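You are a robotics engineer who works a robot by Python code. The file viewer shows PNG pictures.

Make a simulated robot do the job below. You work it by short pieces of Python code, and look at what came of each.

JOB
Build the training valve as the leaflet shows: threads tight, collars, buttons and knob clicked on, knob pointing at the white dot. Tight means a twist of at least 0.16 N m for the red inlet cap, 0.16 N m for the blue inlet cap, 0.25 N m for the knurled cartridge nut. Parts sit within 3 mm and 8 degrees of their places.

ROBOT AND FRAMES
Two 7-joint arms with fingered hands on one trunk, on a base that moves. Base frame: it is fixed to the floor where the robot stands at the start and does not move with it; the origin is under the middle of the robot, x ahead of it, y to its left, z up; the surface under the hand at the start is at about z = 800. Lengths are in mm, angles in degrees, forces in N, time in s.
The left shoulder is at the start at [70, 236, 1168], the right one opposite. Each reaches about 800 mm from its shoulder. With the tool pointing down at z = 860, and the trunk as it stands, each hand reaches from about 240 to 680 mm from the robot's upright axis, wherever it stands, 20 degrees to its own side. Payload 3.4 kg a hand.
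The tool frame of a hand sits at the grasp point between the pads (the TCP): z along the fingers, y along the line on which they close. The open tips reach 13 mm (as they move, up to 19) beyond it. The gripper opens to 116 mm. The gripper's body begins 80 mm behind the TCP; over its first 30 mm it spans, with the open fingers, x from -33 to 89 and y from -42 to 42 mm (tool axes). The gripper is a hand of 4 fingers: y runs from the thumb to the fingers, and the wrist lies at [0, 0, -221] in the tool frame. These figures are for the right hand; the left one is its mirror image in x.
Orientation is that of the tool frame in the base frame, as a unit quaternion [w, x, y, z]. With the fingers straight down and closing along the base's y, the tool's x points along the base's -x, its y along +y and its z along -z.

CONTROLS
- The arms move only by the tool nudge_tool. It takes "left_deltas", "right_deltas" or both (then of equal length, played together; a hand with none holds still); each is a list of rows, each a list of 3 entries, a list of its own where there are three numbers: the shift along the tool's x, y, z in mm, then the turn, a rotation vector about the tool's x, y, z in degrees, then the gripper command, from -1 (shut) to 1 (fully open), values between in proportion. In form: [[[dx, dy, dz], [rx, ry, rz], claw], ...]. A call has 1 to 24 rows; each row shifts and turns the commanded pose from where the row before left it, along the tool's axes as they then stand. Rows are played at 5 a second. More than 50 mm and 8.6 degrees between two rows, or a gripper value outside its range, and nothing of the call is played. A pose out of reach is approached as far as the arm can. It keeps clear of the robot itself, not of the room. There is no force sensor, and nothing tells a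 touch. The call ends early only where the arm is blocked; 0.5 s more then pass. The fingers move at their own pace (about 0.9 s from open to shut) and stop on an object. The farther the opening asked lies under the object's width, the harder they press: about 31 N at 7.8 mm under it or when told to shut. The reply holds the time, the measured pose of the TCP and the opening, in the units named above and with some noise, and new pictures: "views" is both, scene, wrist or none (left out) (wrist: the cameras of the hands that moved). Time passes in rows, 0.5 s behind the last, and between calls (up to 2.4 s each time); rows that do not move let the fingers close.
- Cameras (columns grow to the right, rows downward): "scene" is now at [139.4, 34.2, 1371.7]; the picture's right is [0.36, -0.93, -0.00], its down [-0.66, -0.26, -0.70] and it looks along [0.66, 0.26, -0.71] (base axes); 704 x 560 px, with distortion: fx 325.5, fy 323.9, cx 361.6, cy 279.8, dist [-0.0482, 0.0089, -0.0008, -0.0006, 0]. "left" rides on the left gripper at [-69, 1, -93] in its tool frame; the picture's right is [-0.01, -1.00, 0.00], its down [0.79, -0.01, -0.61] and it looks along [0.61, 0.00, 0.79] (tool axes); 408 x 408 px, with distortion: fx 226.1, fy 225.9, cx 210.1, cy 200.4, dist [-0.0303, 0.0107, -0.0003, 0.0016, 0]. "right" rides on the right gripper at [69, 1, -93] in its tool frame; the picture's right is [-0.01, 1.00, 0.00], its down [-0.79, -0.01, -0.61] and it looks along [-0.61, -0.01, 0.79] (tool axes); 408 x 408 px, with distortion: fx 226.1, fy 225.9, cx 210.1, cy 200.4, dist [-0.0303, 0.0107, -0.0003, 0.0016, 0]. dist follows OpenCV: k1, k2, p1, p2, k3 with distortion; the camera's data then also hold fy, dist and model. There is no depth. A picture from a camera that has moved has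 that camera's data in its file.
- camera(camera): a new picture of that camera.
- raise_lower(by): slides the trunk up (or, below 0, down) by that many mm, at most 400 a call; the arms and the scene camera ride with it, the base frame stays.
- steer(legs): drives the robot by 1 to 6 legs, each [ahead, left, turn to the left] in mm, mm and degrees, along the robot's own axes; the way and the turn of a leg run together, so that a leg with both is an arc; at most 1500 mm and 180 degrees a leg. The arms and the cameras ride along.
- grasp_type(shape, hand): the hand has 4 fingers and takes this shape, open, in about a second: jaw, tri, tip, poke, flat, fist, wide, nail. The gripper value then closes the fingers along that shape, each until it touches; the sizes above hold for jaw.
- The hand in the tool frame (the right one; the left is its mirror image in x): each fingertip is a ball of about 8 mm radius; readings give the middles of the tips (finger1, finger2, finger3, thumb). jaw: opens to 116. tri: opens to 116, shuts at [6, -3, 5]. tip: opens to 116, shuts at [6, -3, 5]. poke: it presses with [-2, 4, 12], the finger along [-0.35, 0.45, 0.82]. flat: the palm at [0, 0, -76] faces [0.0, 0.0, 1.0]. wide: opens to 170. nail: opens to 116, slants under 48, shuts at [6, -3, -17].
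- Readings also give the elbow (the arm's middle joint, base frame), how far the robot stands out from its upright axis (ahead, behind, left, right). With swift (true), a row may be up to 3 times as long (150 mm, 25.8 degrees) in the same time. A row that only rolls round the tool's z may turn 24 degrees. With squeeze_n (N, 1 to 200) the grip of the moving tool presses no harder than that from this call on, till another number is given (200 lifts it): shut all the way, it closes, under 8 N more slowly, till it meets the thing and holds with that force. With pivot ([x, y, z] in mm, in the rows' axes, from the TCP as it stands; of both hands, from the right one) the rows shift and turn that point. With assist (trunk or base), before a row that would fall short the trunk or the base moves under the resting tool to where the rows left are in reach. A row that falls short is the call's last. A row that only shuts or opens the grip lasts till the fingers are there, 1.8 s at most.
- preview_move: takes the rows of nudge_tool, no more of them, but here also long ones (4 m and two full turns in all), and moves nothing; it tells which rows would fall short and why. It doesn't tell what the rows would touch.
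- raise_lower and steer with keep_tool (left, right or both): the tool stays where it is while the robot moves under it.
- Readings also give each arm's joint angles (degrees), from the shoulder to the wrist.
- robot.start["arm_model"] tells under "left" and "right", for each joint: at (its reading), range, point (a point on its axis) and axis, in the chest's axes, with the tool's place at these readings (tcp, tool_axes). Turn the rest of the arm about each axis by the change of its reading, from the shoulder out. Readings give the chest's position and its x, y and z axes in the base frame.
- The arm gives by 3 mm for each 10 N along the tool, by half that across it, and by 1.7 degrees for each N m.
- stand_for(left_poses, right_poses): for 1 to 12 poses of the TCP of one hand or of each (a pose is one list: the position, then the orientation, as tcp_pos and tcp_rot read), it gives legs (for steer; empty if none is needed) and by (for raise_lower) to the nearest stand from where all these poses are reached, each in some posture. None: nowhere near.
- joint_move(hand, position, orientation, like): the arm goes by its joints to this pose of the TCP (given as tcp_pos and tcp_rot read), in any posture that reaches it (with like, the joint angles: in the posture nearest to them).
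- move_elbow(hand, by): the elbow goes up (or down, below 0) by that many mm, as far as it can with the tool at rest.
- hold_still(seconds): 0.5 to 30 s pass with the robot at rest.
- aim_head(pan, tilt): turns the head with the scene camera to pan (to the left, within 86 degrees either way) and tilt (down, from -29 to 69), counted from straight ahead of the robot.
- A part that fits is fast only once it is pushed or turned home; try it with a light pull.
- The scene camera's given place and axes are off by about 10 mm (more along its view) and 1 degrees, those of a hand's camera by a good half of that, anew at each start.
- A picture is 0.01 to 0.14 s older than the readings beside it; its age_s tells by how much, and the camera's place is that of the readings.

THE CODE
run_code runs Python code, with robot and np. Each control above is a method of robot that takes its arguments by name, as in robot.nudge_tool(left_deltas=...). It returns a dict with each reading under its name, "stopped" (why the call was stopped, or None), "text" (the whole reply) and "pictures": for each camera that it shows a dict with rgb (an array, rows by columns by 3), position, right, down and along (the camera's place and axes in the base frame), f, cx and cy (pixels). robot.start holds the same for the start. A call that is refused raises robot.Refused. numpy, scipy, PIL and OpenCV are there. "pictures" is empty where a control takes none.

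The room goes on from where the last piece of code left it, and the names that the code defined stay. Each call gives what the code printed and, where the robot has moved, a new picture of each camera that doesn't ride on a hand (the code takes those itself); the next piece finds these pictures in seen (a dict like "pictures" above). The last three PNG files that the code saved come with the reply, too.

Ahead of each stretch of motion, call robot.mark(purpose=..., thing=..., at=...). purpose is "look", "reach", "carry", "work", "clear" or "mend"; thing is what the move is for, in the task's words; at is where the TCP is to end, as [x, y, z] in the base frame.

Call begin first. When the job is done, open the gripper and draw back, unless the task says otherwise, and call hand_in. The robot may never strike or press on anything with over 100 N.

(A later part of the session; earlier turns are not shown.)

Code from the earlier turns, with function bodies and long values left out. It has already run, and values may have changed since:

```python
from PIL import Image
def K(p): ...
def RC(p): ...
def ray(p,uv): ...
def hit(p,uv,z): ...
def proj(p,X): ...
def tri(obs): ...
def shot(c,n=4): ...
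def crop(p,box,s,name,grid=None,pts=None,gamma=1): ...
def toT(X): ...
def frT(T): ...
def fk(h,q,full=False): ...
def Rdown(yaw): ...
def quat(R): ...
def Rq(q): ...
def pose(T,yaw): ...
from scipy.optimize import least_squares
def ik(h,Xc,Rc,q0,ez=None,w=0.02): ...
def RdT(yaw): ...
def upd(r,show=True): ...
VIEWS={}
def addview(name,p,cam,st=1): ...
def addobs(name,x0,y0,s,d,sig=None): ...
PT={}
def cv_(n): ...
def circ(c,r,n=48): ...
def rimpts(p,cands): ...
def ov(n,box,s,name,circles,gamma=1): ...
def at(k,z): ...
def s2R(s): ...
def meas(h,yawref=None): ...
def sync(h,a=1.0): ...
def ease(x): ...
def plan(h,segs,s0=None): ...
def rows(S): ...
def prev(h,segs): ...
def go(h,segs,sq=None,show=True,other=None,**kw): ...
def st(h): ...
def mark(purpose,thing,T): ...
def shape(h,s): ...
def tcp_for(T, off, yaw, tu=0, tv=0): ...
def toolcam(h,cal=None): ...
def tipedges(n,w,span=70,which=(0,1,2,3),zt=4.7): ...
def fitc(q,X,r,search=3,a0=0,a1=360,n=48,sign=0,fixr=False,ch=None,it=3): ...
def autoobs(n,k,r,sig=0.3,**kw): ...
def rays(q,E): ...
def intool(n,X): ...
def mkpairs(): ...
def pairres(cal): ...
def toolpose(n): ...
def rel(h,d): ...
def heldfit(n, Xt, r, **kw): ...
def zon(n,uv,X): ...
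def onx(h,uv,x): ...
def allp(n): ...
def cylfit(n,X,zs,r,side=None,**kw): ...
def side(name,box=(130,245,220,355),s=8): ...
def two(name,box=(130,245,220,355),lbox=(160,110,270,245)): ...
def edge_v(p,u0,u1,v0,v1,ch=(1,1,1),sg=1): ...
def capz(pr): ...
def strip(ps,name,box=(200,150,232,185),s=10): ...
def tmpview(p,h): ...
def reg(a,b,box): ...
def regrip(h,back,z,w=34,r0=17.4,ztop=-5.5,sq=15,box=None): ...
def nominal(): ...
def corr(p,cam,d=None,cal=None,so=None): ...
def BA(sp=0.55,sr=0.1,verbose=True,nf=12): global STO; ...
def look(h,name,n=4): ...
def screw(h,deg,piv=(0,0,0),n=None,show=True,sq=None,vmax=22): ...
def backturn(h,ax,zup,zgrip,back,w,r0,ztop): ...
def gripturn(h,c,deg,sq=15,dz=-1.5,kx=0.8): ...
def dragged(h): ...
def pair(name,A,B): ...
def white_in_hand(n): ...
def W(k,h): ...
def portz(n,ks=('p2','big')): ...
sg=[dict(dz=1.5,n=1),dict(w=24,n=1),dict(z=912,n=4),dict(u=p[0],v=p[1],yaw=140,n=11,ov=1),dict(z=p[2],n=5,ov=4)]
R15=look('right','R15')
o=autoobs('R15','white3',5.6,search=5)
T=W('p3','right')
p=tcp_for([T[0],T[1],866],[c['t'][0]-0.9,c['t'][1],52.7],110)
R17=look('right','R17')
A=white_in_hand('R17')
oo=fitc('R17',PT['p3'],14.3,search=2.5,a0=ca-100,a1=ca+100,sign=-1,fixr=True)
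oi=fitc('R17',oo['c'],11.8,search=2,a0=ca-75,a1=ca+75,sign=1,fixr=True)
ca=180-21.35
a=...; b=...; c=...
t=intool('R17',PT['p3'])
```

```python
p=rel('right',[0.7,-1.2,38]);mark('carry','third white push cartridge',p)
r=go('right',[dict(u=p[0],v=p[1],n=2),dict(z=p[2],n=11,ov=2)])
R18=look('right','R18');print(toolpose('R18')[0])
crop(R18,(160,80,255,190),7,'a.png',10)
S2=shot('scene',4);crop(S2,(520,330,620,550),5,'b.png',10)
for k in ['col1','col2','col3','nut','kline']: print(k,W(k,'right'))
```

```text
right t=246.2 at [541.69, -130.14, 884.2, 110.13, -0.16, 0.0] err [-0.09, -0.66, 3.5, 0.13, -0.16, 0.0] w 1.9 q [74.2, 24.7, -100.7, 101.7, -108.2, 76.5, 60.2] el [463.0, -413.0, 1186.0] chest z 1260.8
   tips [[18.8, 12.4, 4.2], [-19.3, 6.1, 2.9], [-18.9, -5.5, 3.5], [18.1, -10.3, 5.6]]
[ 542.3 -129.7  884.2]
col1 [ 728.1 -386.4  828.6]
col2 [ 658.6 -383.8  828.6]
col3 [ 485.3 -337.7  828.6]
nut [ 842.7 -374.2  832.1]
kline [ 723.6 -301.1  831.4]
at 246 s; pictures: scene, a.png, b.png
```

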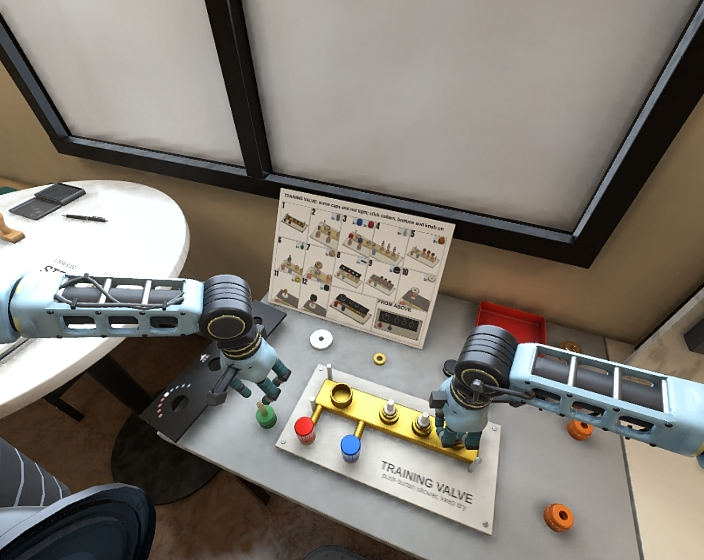

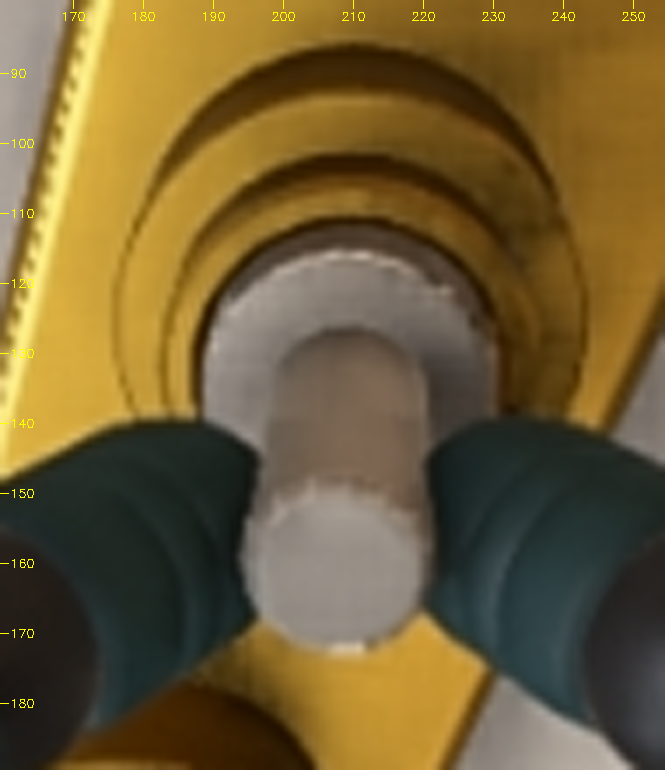

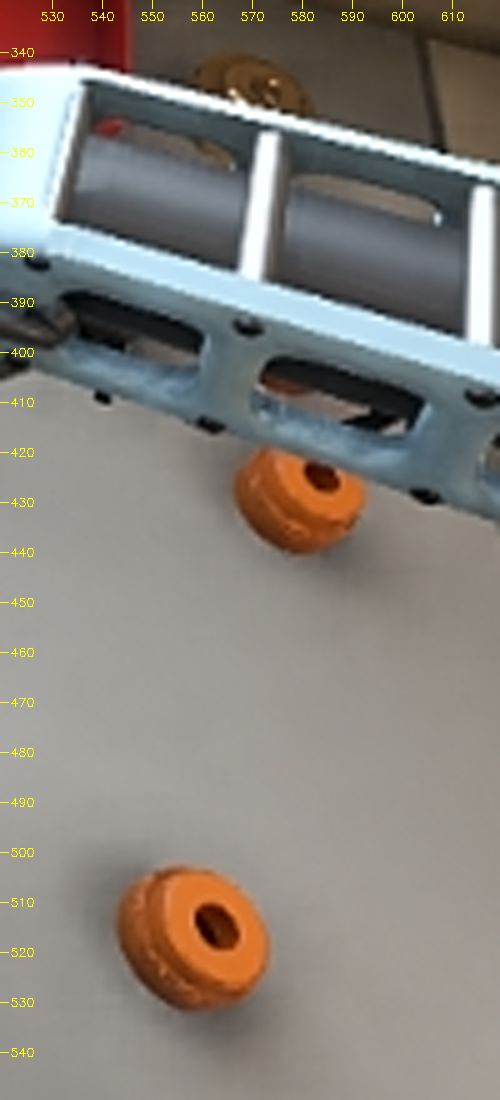

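```python
T=W('col3','right');p=[T[0],T[1],872]
mark('reach','orange collar',p)
sg=[dict(dz=3,n=1),dict(w=24,n=1),dict(z=912,n=4),dict(u=p[0],v=p[1],yaw=90,w=54,n=10,ov=1),dict(z=p[2],n=6,ov=5)]
r=go('right',sg)
R19=look('right','R19');o=autoobs('R19','col3',6.8,search=4,sign=1);t=intool('R19',o['c']);print(t)
o2=fitc('R19',o['c'],16.5,search=4);print(o2['T'],o2['r'])
crop(R19,(0,0,408,408),3,'a.png',20,pts=allp('R19'));crop(R19,(160,95,255,190),10,'b.png',10,pts=np.r_[o['E'],o2['E']])
```

```text
right t=251.2 at [485.27, -337.11, 872.7, 89.84, 0.22, -0.12] err [-0.05, 0.57, 0.7, -0.16, 0.22, -0.12] w 53.1 q [71.9, 69.3, -104.6, 125.4, -114.9, 68.5, 61.6] el [327.0, -572.0, 1212.0] chest z 1260.1
   tips [[19.4, 35.2, 5.0], [-19.3, 34.7, 4.9], [-19.0, -35.3, 4.2], [17.9, -35.1, 4.4]]
R19 col3 T [485.17, -335.92, 829.18] r 6.89 res 0.06 was [ 485.5 -337.8  829.2]
[-1.4  1.1 43.8]
[ 485.2 -335.5  829.2] 15.53883232367711
at 251 s; pictures: scene, a.png, b.png
```

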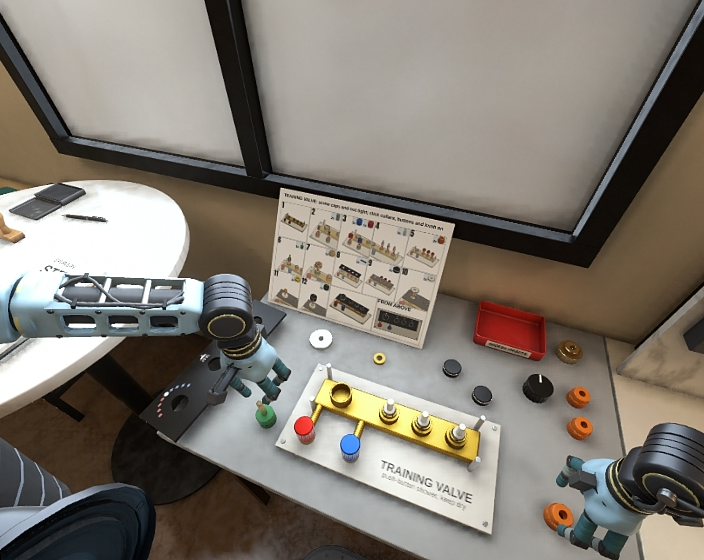

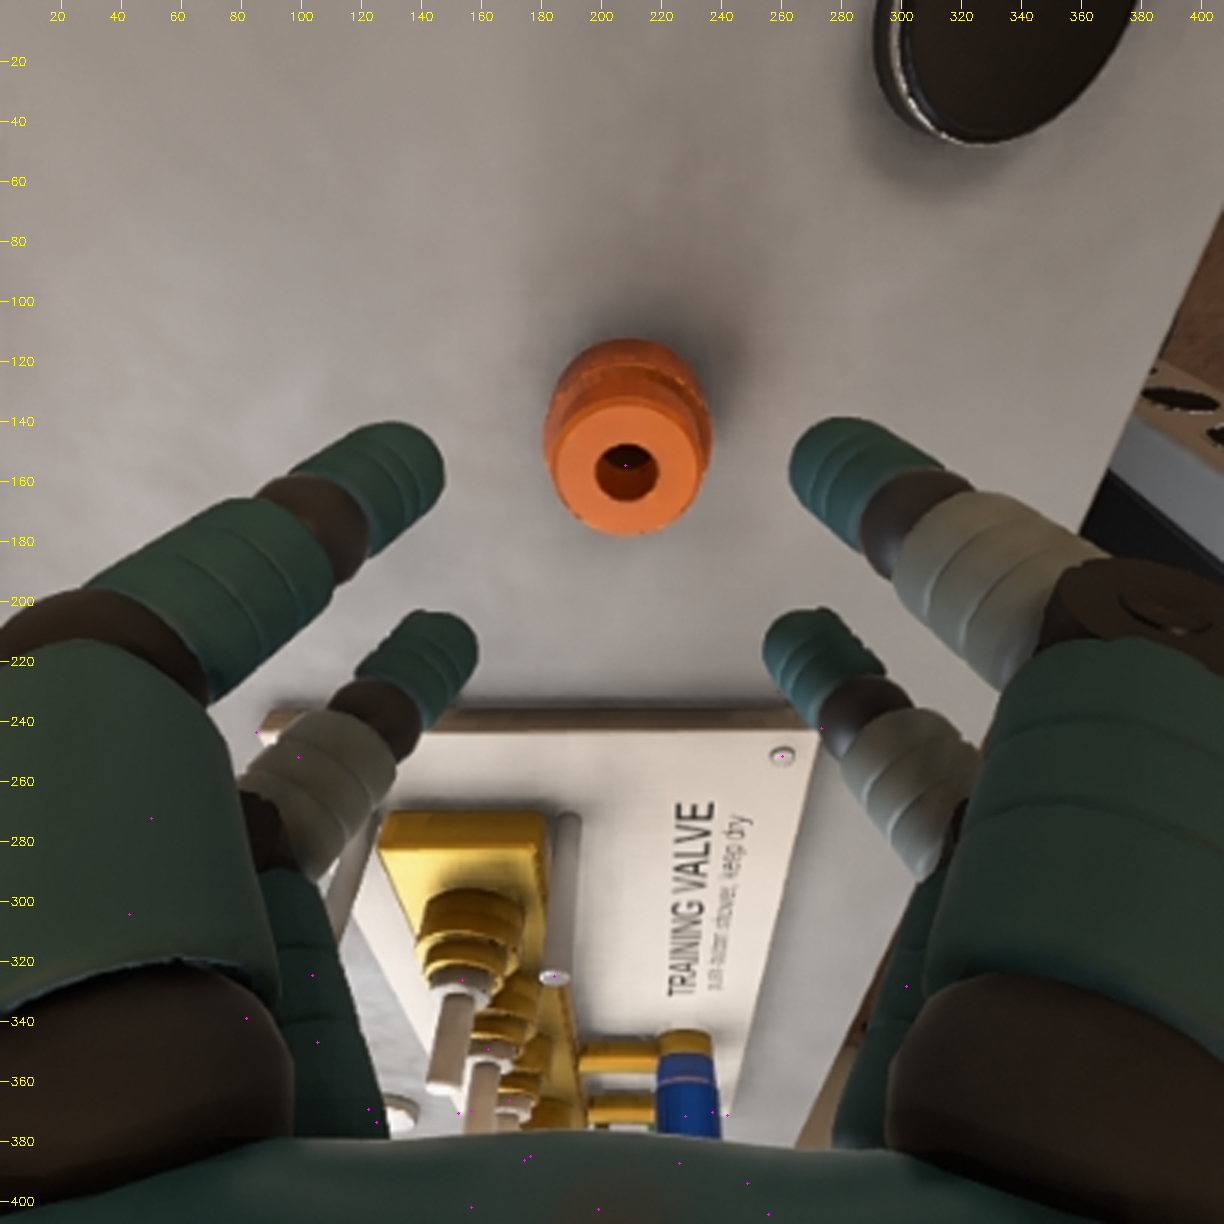

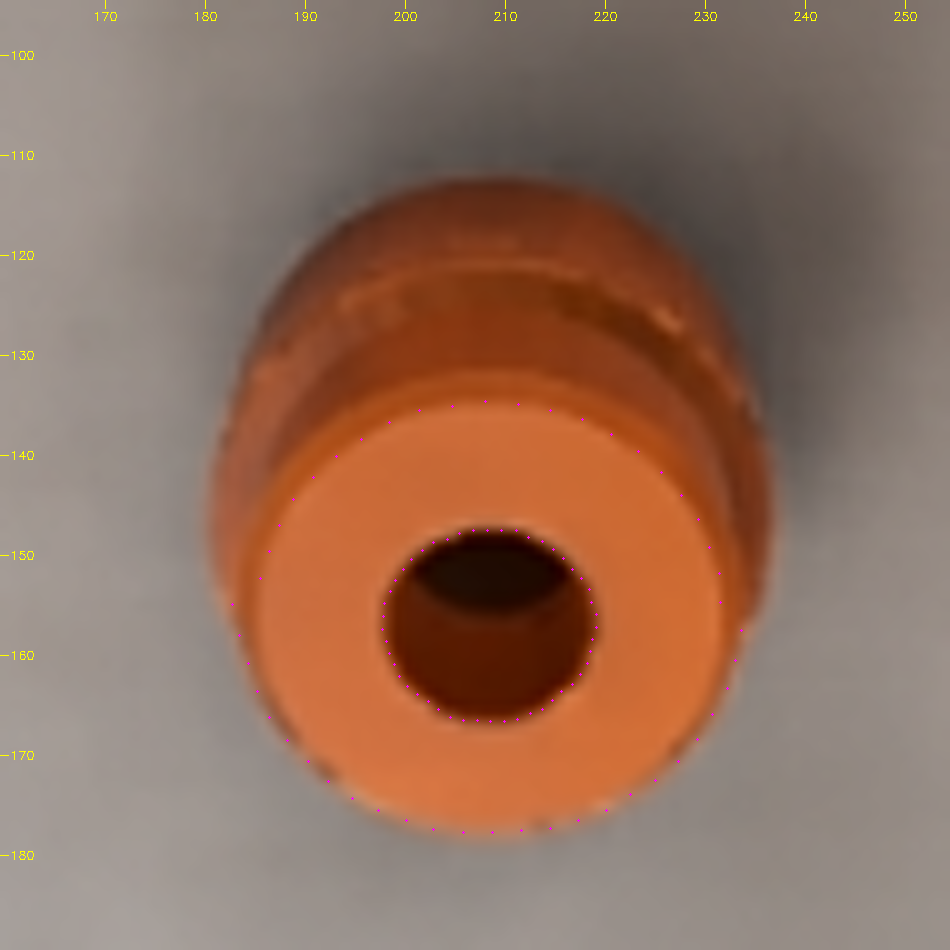

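```python
addobs('R19',0,0,3,dict(sFR=(782,756),pFR=(554,978)),0.4)
BA(verbose=False);t=intool('R19',PT['col3']);print(t,toT(PT['col3']))
ob=fitc('R19',at('col3',801),19.7,search=3,a0=270-60,a1=270+60,fixr=True);ol=fitc('R19',at('col3',817),19.7,search=2,a0=270-100,a1=270+100);print(ob['T'],ol['T'],ol['r'])
p=rel('right',[t[0],t[1],t[2]+1.0]);mark('reach','orange collar',p)
r=go('right',[dict(p=p,w=44,n=6),dict(w=0,n=1),dict(n=2)],sq=18)
R20=look('right','R20');o=heldfit('R20',[0,0,-2],6.9,search=5,sign=1);print(o['t'],o['r'],o['res'])
crop(R20,(150,115,265,245),7,'a.png',10,pts=o['E'])
```

```text
[-0.5  1.2 42. ] [ 484.9 -336.9  830.8]
[ 484.9 -336.8  801. ] [ 485.2 -335.9  817. ] 19.514733348151744
right t=254.6 at [484.52, -335.2, 829.9, 89.84, 0.16, -0.03] err [0.39, 2.0, 0.89, -0.16, 0.16, -0.03] w 11.1 q [67.8, 65.2, -107.9, 119.4, -119.5, 62.7, 63.0] el [339.0, -561.0, 1202.0] chest z 1263.7
   tips [[19.7, 12.4, 4.1], [-18.4, 11.6, 3.7], [-18.8, -12.9, 3.0], [18.9, -11.7, 3.8]]
[-0.3 -0.4 -2. ] 6.838855823858623 0.05313203930530393
at 255 s; pictures: scene, a.png
```

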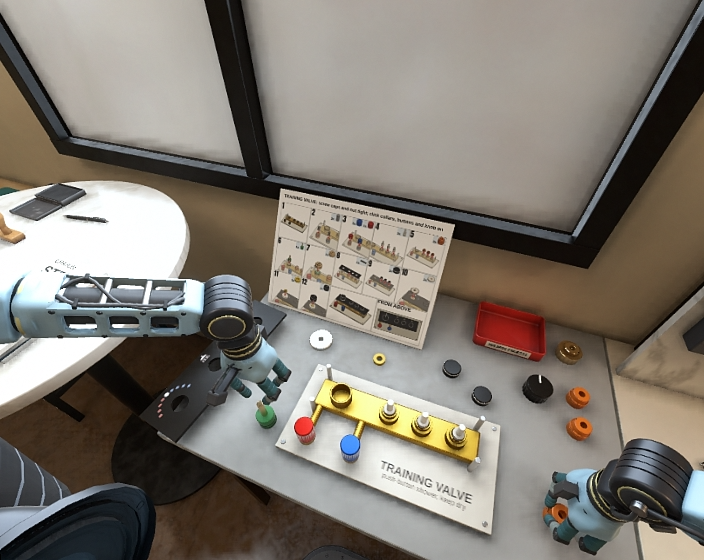

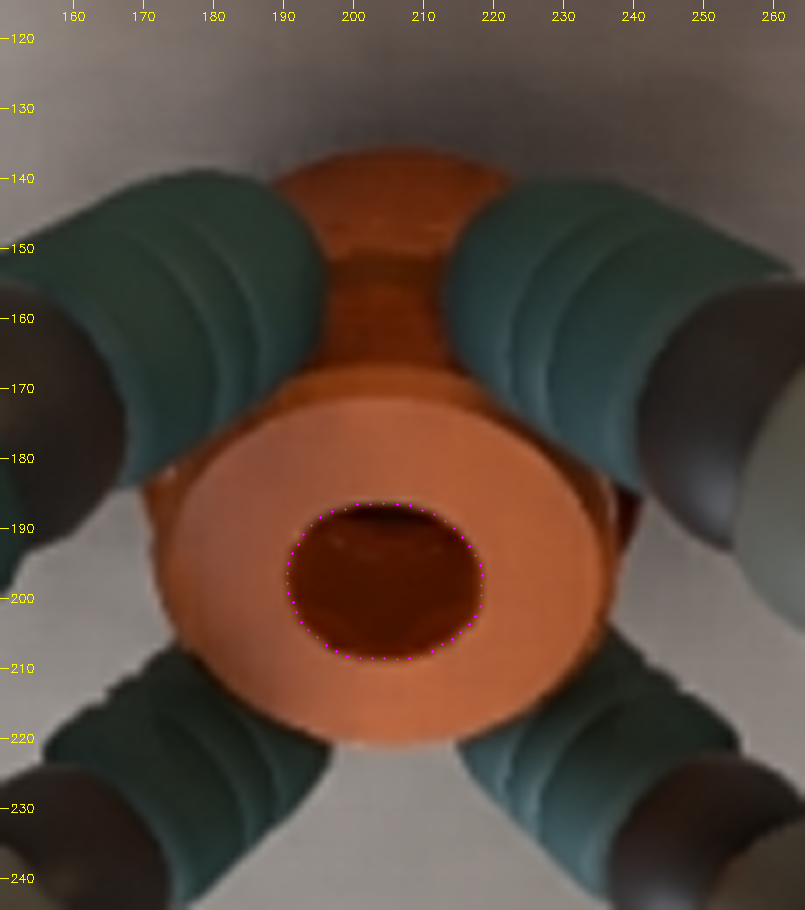

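```python
S3=shot('scene',8);addview('S3',S3,'scene',1)
for i,k in enumerate(['p1','p2','p3']): PT['s%d'%(i+1)]=np.array(at(k,887.3))
oa=fitc('L20',PT['p1'],14.3,search=2,a0=180-100,a1=180+100,sign=-1,fixr=True);ob_=autoobs('L20','p2',11.7,search=2,sign=1,sig=.4);oc=autoobs('L20','big',18.3,search=2.5,sign=1,sig=.5);os1=autoobs('L20','s1',5.6,search=3)
print(oa['T'])
A=crop(cv_('R15'),(180,300,270,375),8,None,10,pts=np.r_[proj(cv_('R15'),circ(PT['s1'],5.6,16)),proj(cv_('R15'),circ(PT['s2'],5.6,16))])
B=crop(cv_('R19'),(125,305,205,380),8,None,10,pts=proj(cv_('R19'),circ(PT['s3'],5.6,16)))
pair('a.png',A,B)
crop(cv_('S3'),(375,385,495,475),11,'b.png',10,pts=np.concatenate([proj(cv_('S3'),circ(PT[k],5.6,16)) for k in ['s1','s2','s3','pBR','pFR']]))
```

```text
L20 p2 T [546.33, -83.26, 854.89] r 11.83 res 0.19 was [547.1 -83.5 854.9]
L20 big T [546.71, 80.53, 854.05] r 18.38 res 0.20 was [547.1  80.4 854.1]
L20 s1 T [547.22, -18.27, 887.3] r 5.76 res 0.21 was [546.5 -19.  887.3]
[545.8 -19.4 854.8]
at 255 s; pictures: a.png, b.png
```

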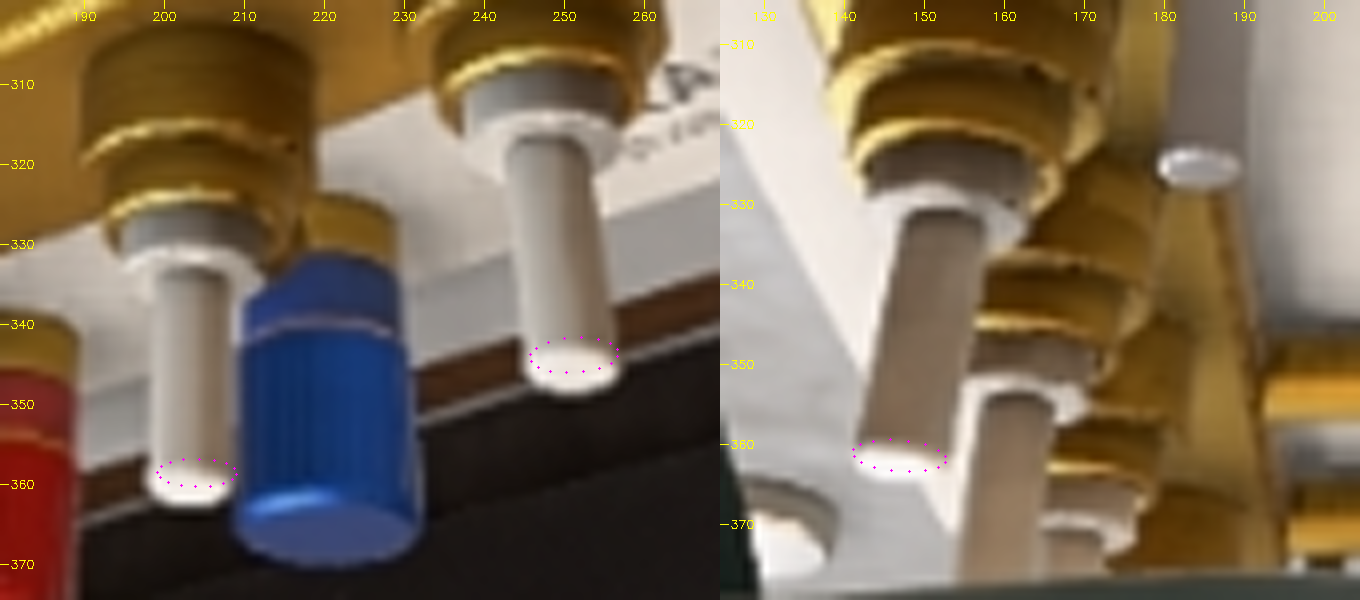

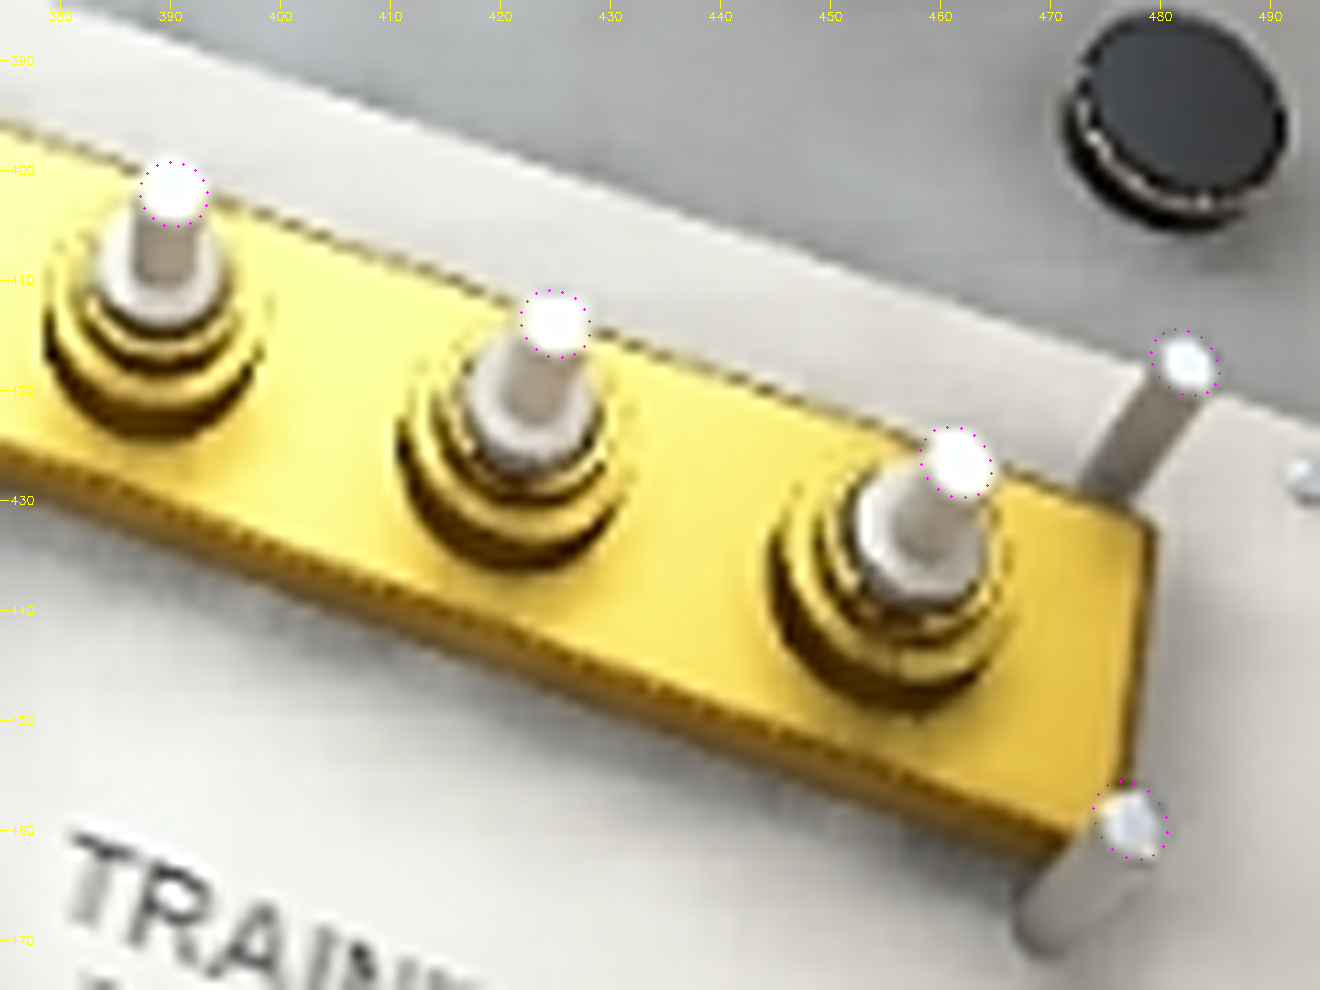

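```python
T=W('p1','right');p=tcp_for([T[0]+.5,T[1]+.6,894],[-0.2,-0.3,28.5],80)
mark('carry','orange collar',p)
r=go('right',[dict(z=933,n=8),dict(u=p[0],v=p[1],yaw=80,n=13,ov=3),dict(z=p[2],n=4,ov=3)])
R21=look('right','R21');o=heldfit('R21',[0,0,-1.5],6.9,search=4,sign=1);print(o['t'],o['r'],o['res'])
pts=np.concatenate([proj(cv_('R21'),circ(at(k,z),rr)) for k in ['p1','p2'] for z,rr in [(847,19.5),(855,14.3)]]+[allp('R21')])
crop(R21,(0,0,408,408),3,'a.png',20,pts=pts);crop(R21,(150,0,265,150),7,'b.png',10,pts=pts)
```

```text
right t=259.4 at [548.63, -17.65, 922.9, 79.85, -0.04, -0.16] err [2.08, 0.8, 0.4, -0.15, -0.04, -0.16] w 10.2 q [75.3, 3.4, -95.1, 85.0, -104.4, 82.9, 92.8] el [479.0, -313.0, 1191.0] chest z 1261.6
   tips [[19.7, 12.4, 4.1], [-19.4, 11.4, 4.4], [-18.9, -11.9, 2.9], [19.6, -11.2, 3.3]]
[ 0.  -1.  -1.5] 6.861581810756618 0.0974540117064061
at 259 s; pictures: scene, a.png, b.png
```

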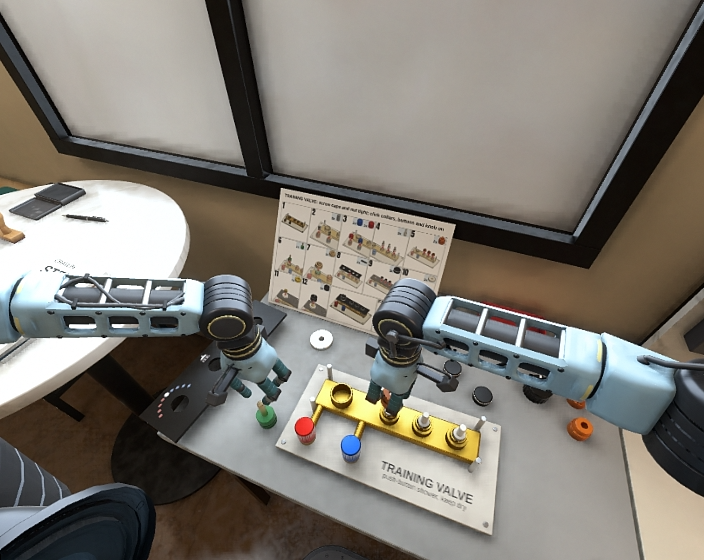

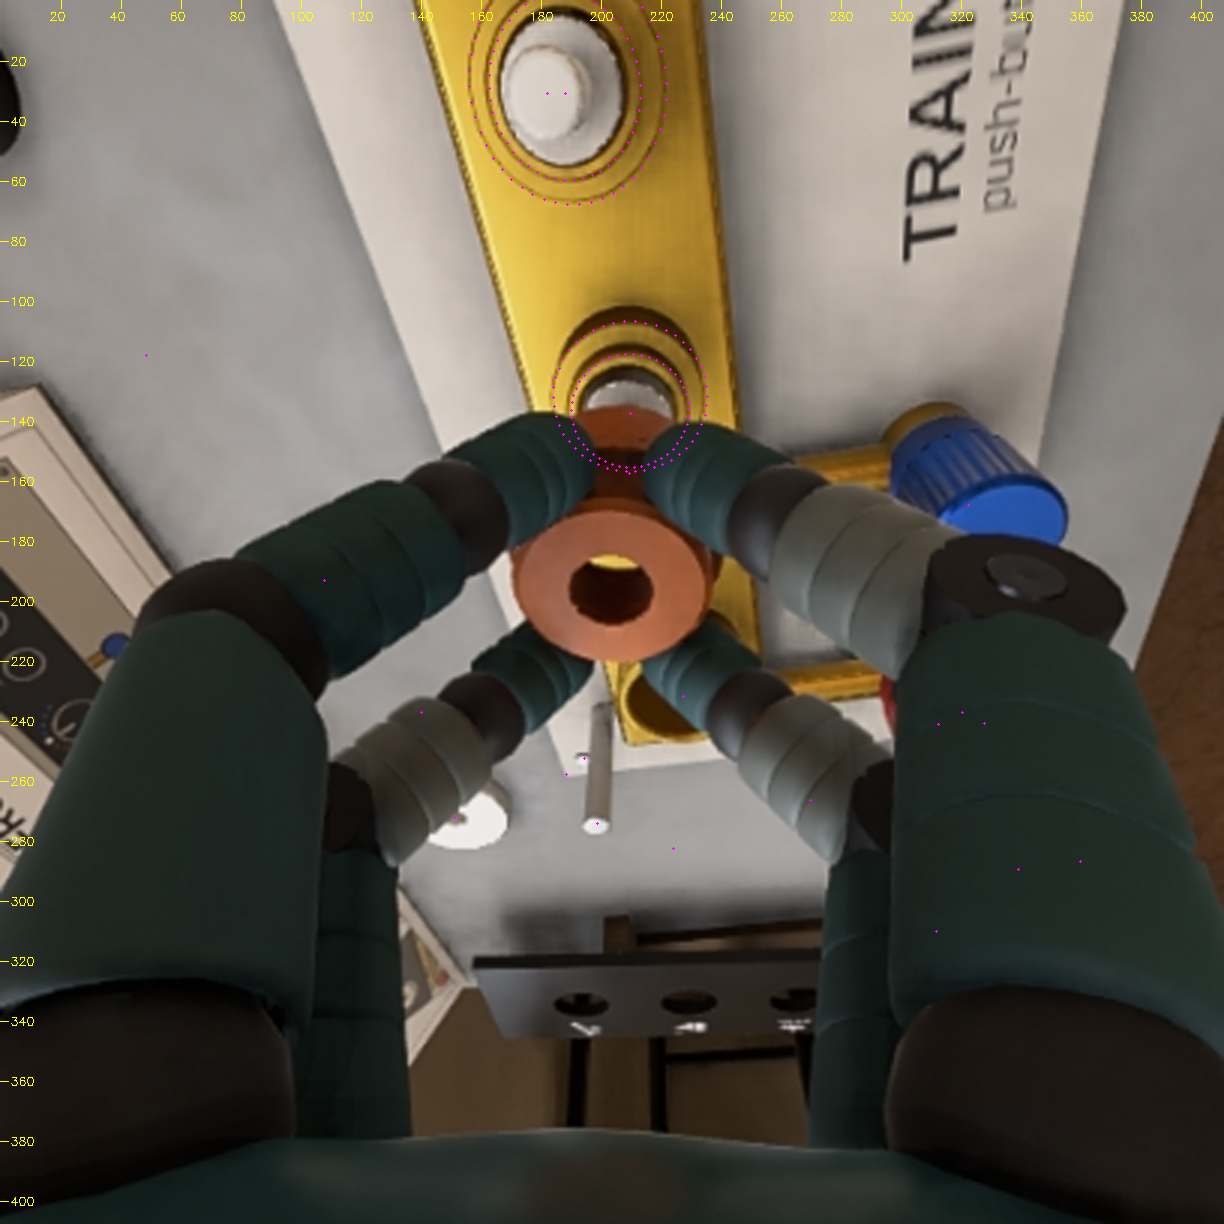

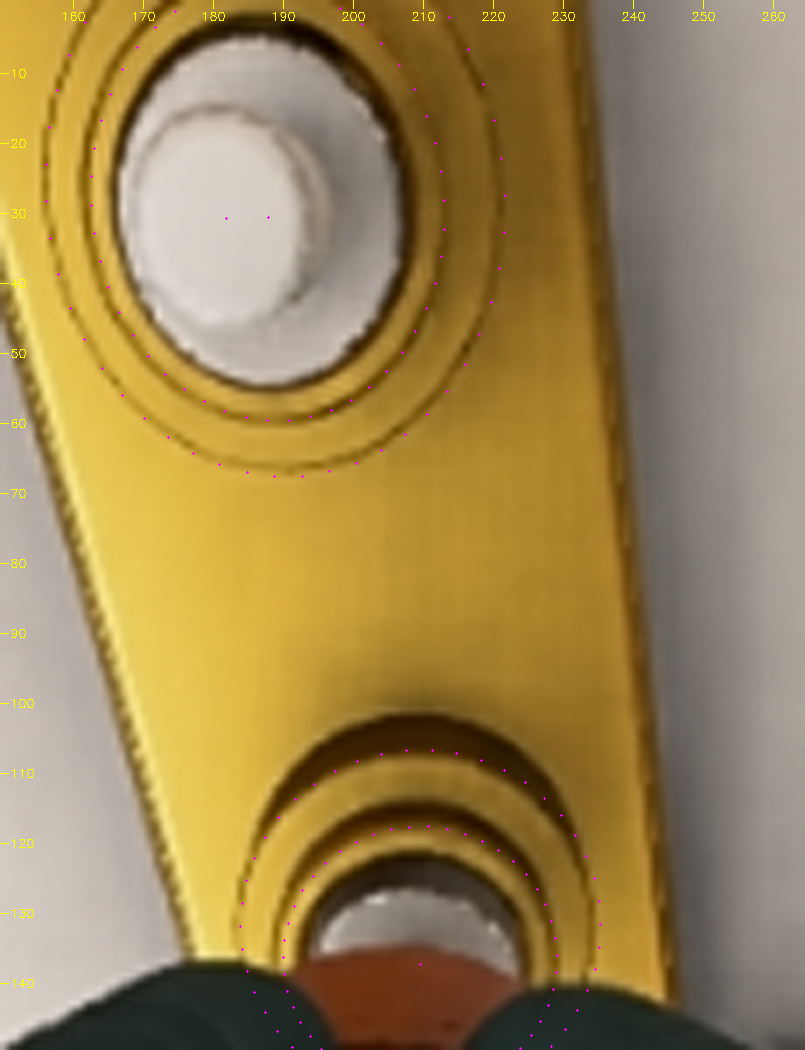

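```python
def portfit(n,k,yaw,h='right'):
    ca=yaw+(180 if h=='right' else 0)
    o1=fitc(n,at(k,847),19.4,search=2,a0=ca-55,a1=ca+55,sign=-1,fixr=True);o2=fitc(n,at(k,855),14.3,search=1.8,a0=ca-70,a1=ca+70,sign=-1,fixr=True);o3=fitc(n,at(k,855),11.8,search=1.8,a0=ca-70,a1=ca+70,sign=1,fixr=True)
    ts=[intool(n,[*o['c'][:2],855]) for o in (o1,o2,o3)];print(np.round(ts,1).tolist(),'model',intool(n,at(k,855)))
    return np.mean(ts,0),np.r_[o1['E'],o2['E'],o3['E']]
t,E=portfit('R21','p1',80)
o=autoobs('R21','s2',5.6,search=3)
d=t[:2]+np.array([-0.7,-0.35])-np.array([0,-0.7]);print(d)
assert np.abs(d).max()<3
p=rel('right',[d[0],d[1],33]);mark('carry','orange collar',p)
r=go('right',[dict(u=p[0],v=p[1],n=2),dict(z=p[2],n=10,ov=1)])
R22=look('right','R22');print(toolpose('R22')[0])
crop(R22,(150,90,265,240),7,'b.png',10)
```

```text
[[1.6, 1.2, 68.8], [1.8, 1.2, 68.8], [2.4, 1.2, 68.8]] model [ 2.1  1.9 68.8]
R21 s2 T [548.27, -83.59, 887.3] r 5.89 res 0.15 was [547.1 -83.5 887.3]
[1.2 1.5]
right t=261.7 at [546.18, -18.41, 892.1, 79.85, -0.1, -0.06] err [1.36, 0.98, 2.6, -0.15, -0.1, -0.06] w 10.2 q [72.5, 3.2, -97.6, 83.0, -106.8, 79.8, 92.3] el [473.0, -310.0, 1174.0] chest z 1261.6
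   tips [[19.7, 12.4, 4.1], [-19.4, 11.4, 4.4], [-18.9, -11.9, 2.9], [19.6, -11.2, 3.3]]
[546.5 -18.9 891.6]
at 262 s; pictures: scene, b.png
```

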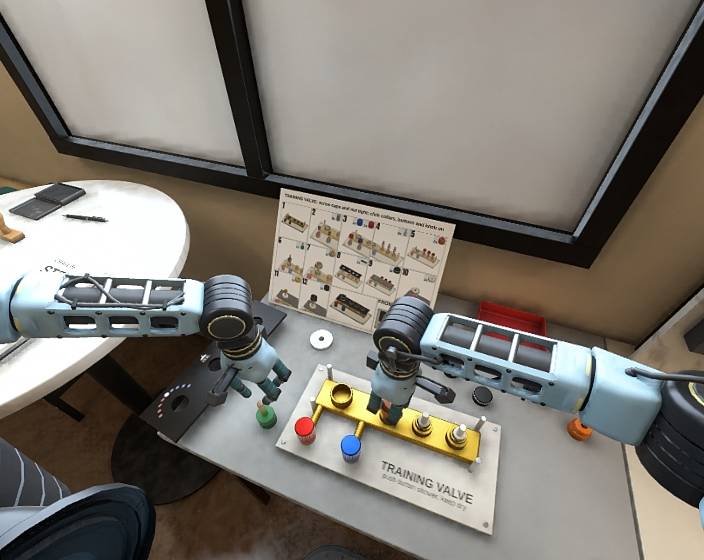

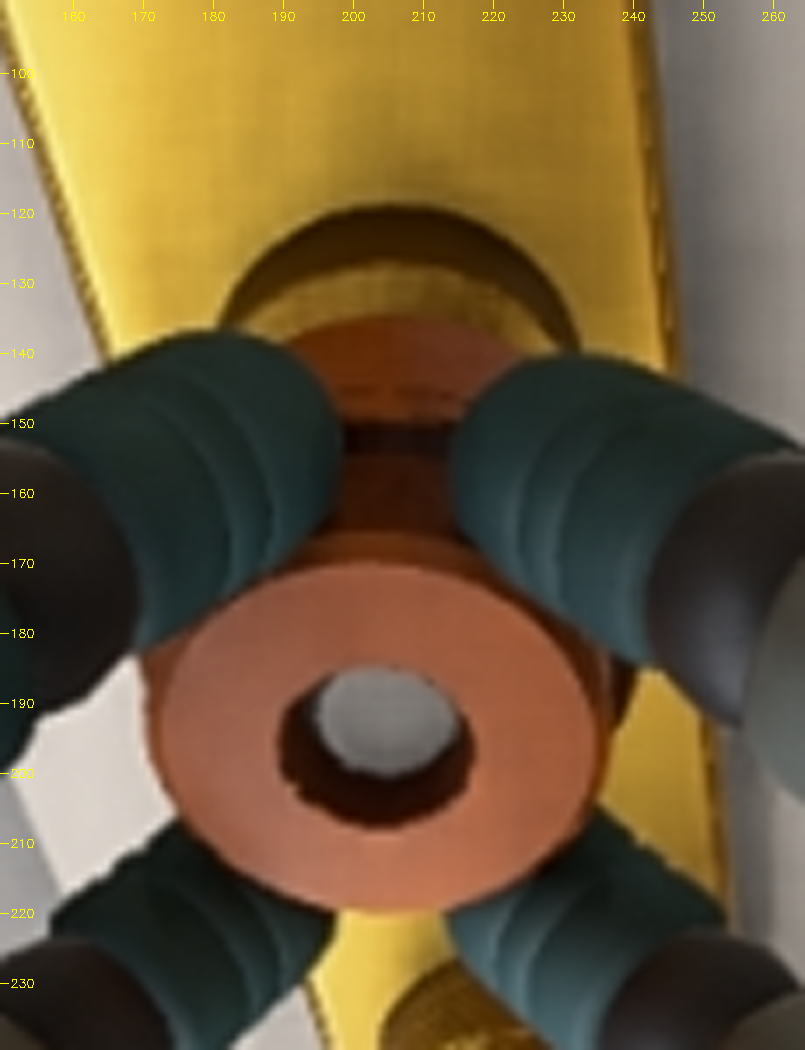

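```python
def zvis(n,k,yaw,h='right',X=None):
    # tool height from the port's foot ring and the neighbouring features is noisy; report the pose from the readings
    return toolpose(n)[0]
p=rel('right',[0,0,14.5]);mark('work','orange collar',p)
r=go('right',[dict(p=p,n=7)])
R23=look('right','R23');print(toolpose('R23')[0])
o=heldfit('R23',[0,-1,-1.5],6.9,search=3,sign=1,a0=-21-100,a1=-21+100);print(o['t'],o['r'])
crop(R23,(150,100,265,240),7,'b.png',10)
S=shot('scene',4);crop(S,(360,370,450,450),10,'a.png',10)
```

```text
right t=263.4 at [547.86, -19.06, 877.4, 80.1, 0.06, -0.1] err [3.04, 0.32, 2.4, 0.1, 0.06, -0.1] w 10.3 q [71.2, 2.7, -98.5, 81.4, -107.9, 78.2, 91.7] el [471.0, -307.0, 1168.0] chest z 1262.0
   tips [[19.7, 12.4, 4.1], [-19.4, 11.4, 4.4], [-18.9, -11.9, 2.9], [19.6, -11.2, 3.3]]
[547.4 -18.6 877.7]
[-0.2 -0.8 -1.5] 7.024207699516854
at 263 s; pictures: scene, b.png, a.png
```

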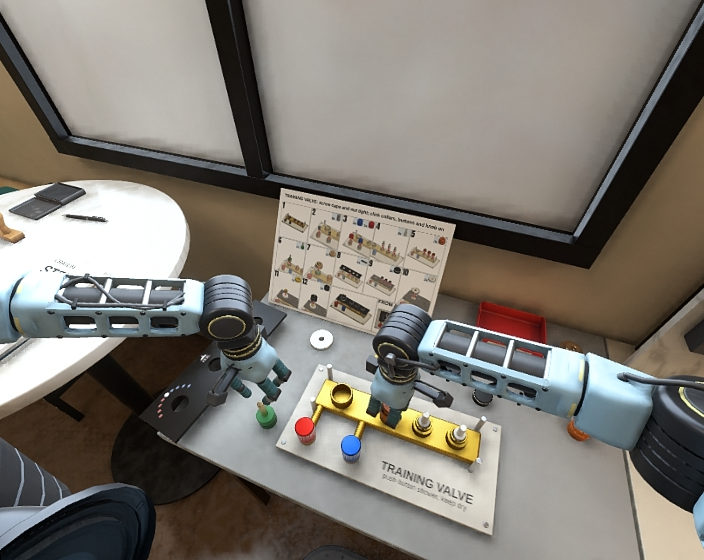

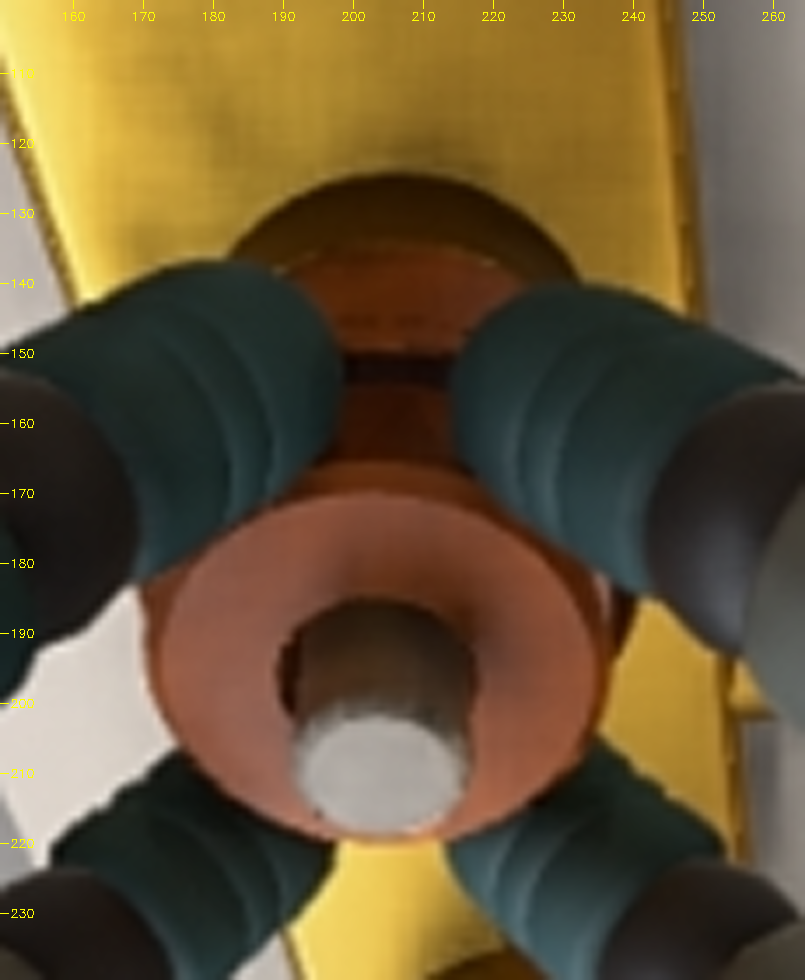

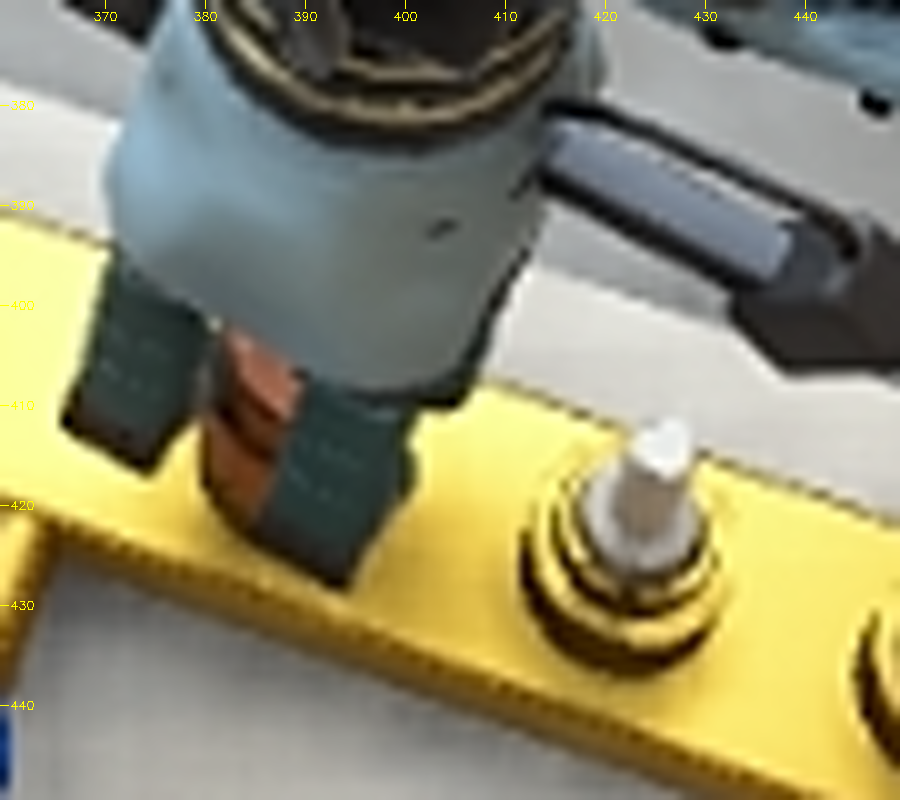

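```python
def protr(p,h='right',z0=-10):
    n=tmpview(p,h);ca=-21.35
    a=heldfit(n,[0,-0.7,-1.5],15.3,search=3,a0=159-70,a1=159+70,fixr=True,ch=(-1,-1,-1))
    t=toolcam(h);best=None
    for z in (z0-3,z0,z0+3):
        b=heldfit(n,[0,-0.7,z],5.7,search=3,sign=-1)
        if best is None or b['res']<best['res']: best=b
    uv=best['uv'];s=least_squares(lambda z:proj(t,[0,-0.7,z[0]])[0][1]-uv[1],[z0])
    del VIEWS['tmp'];return 'collar x %.2f'%a['t'][0],'stem z %.2f r %.2f res %.2f'%(s.x[0],best['r'],best['res'])
print(protr(R23))
ps=[R23]
for d in (5,5):
    r=go('right',[dict(dz=-d,n=3)]);ps.append(shot('right',3));print(protr(ps[-1],z0=-12))
Image.fromarray(np.hstack([crop(p,(175,115,235,230),7,None,10) for p in ps])).save('b.png')
```

```text
('collar x -0.22', 'stem z -11.91 r 4.95 res 0.12')
right t=264.2 at [546.91, -18.48, 875.3, 80.01, -0.08, -0.57] err [2.09, 0.91, 5.3, 0.01, -0.08, -0.57] w 10.7 q [71.0, 2.5, -98.7, 81.1, -108.2, 77.9, 91.7] el [474.0, -309.0, 1168.0] chest z 1262.7
   tips [[19.7, 12.4, 4.1], [-19.4, 11.4, 4.4], [-18.9, -11.9, 2.9], [19.6, -11.2, 3.3]]
('collar x -0.36', 'stem z -12.65 r 5.04 res 0.10')
right t=265.1 at [546.81, -18.44, 875.1, 80.01, -0.02, -0.67] err [1.99, 0.95, 10.1, 0.01, -0.02, -0.67] w 11.1 q [71.0, 2.4, -98.8, 80.7, -108.3, 77.8, 91.5] el [474.0, -309.0, 1168.0] chest z 1262.6
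   tips [[19.7, 12.4, 4.1], [-19.4, 11.4, 4.4], [-18.9, -11.9, 2.9], [19.6, -11.2, 3.3]]
('collar x -0.50', 'stem z -13.41 r 5.63 res 0.09')
at 265 s; pictures: scene, b.png
```

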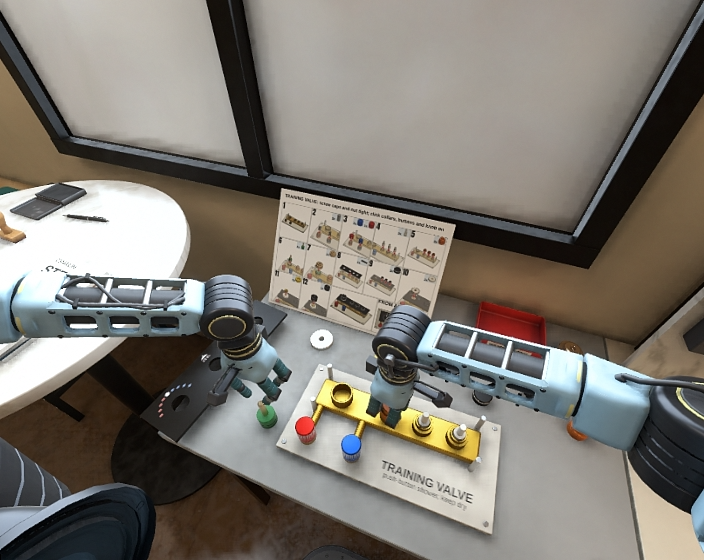

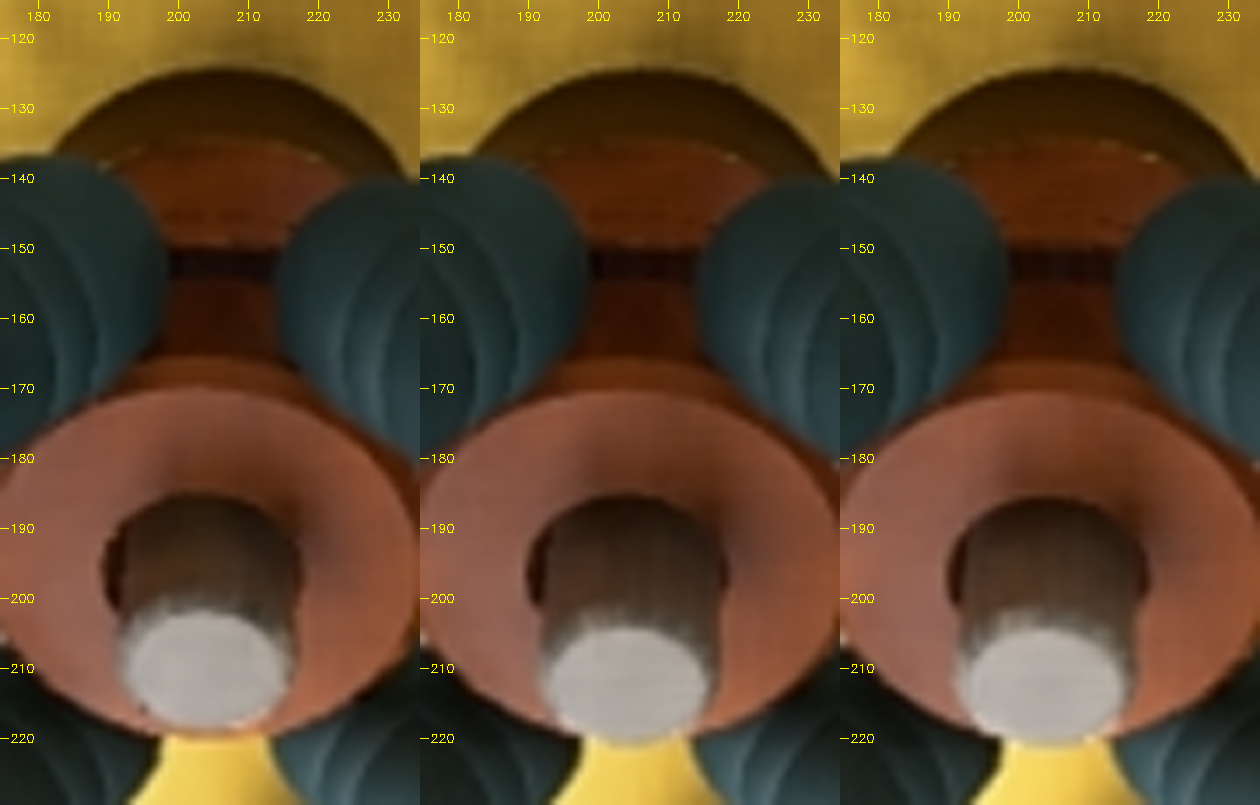

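```python
r=go('right',[dict(z=877.5,n=4)]);ps.append(shot('right',3));print(protr(ps[-1],z0=-12))
Image.fromarray(np.hstack([crop(p,(175,115,235,230),7,None,10) for p in ps[-2:]])).save('b.png')
```

```text
right t=266.1 at [546.91, -18.48, 875.3, 80.1, -0.09, -0.31] err [2.09, 0.91, -2.2, 0.1, -0.09, -0.31] w 11.3 q [71.2, 2.7, -98.7, 81.7, -108.2, 78.1, 92.1] el [474.0, -309.0, 1170.0] chest z 1262.6
   tips [[19.7, 12.4, 4.1], [-19.4, 11.4, 4.4], [-18.9, -11.9, 2.9], [19.6, -11.2, 3.3]]
('collar x -0.42', 'stem z -13.88 r 5.41 res 0.13')
at 266 s; pictures: scene, b.png
```

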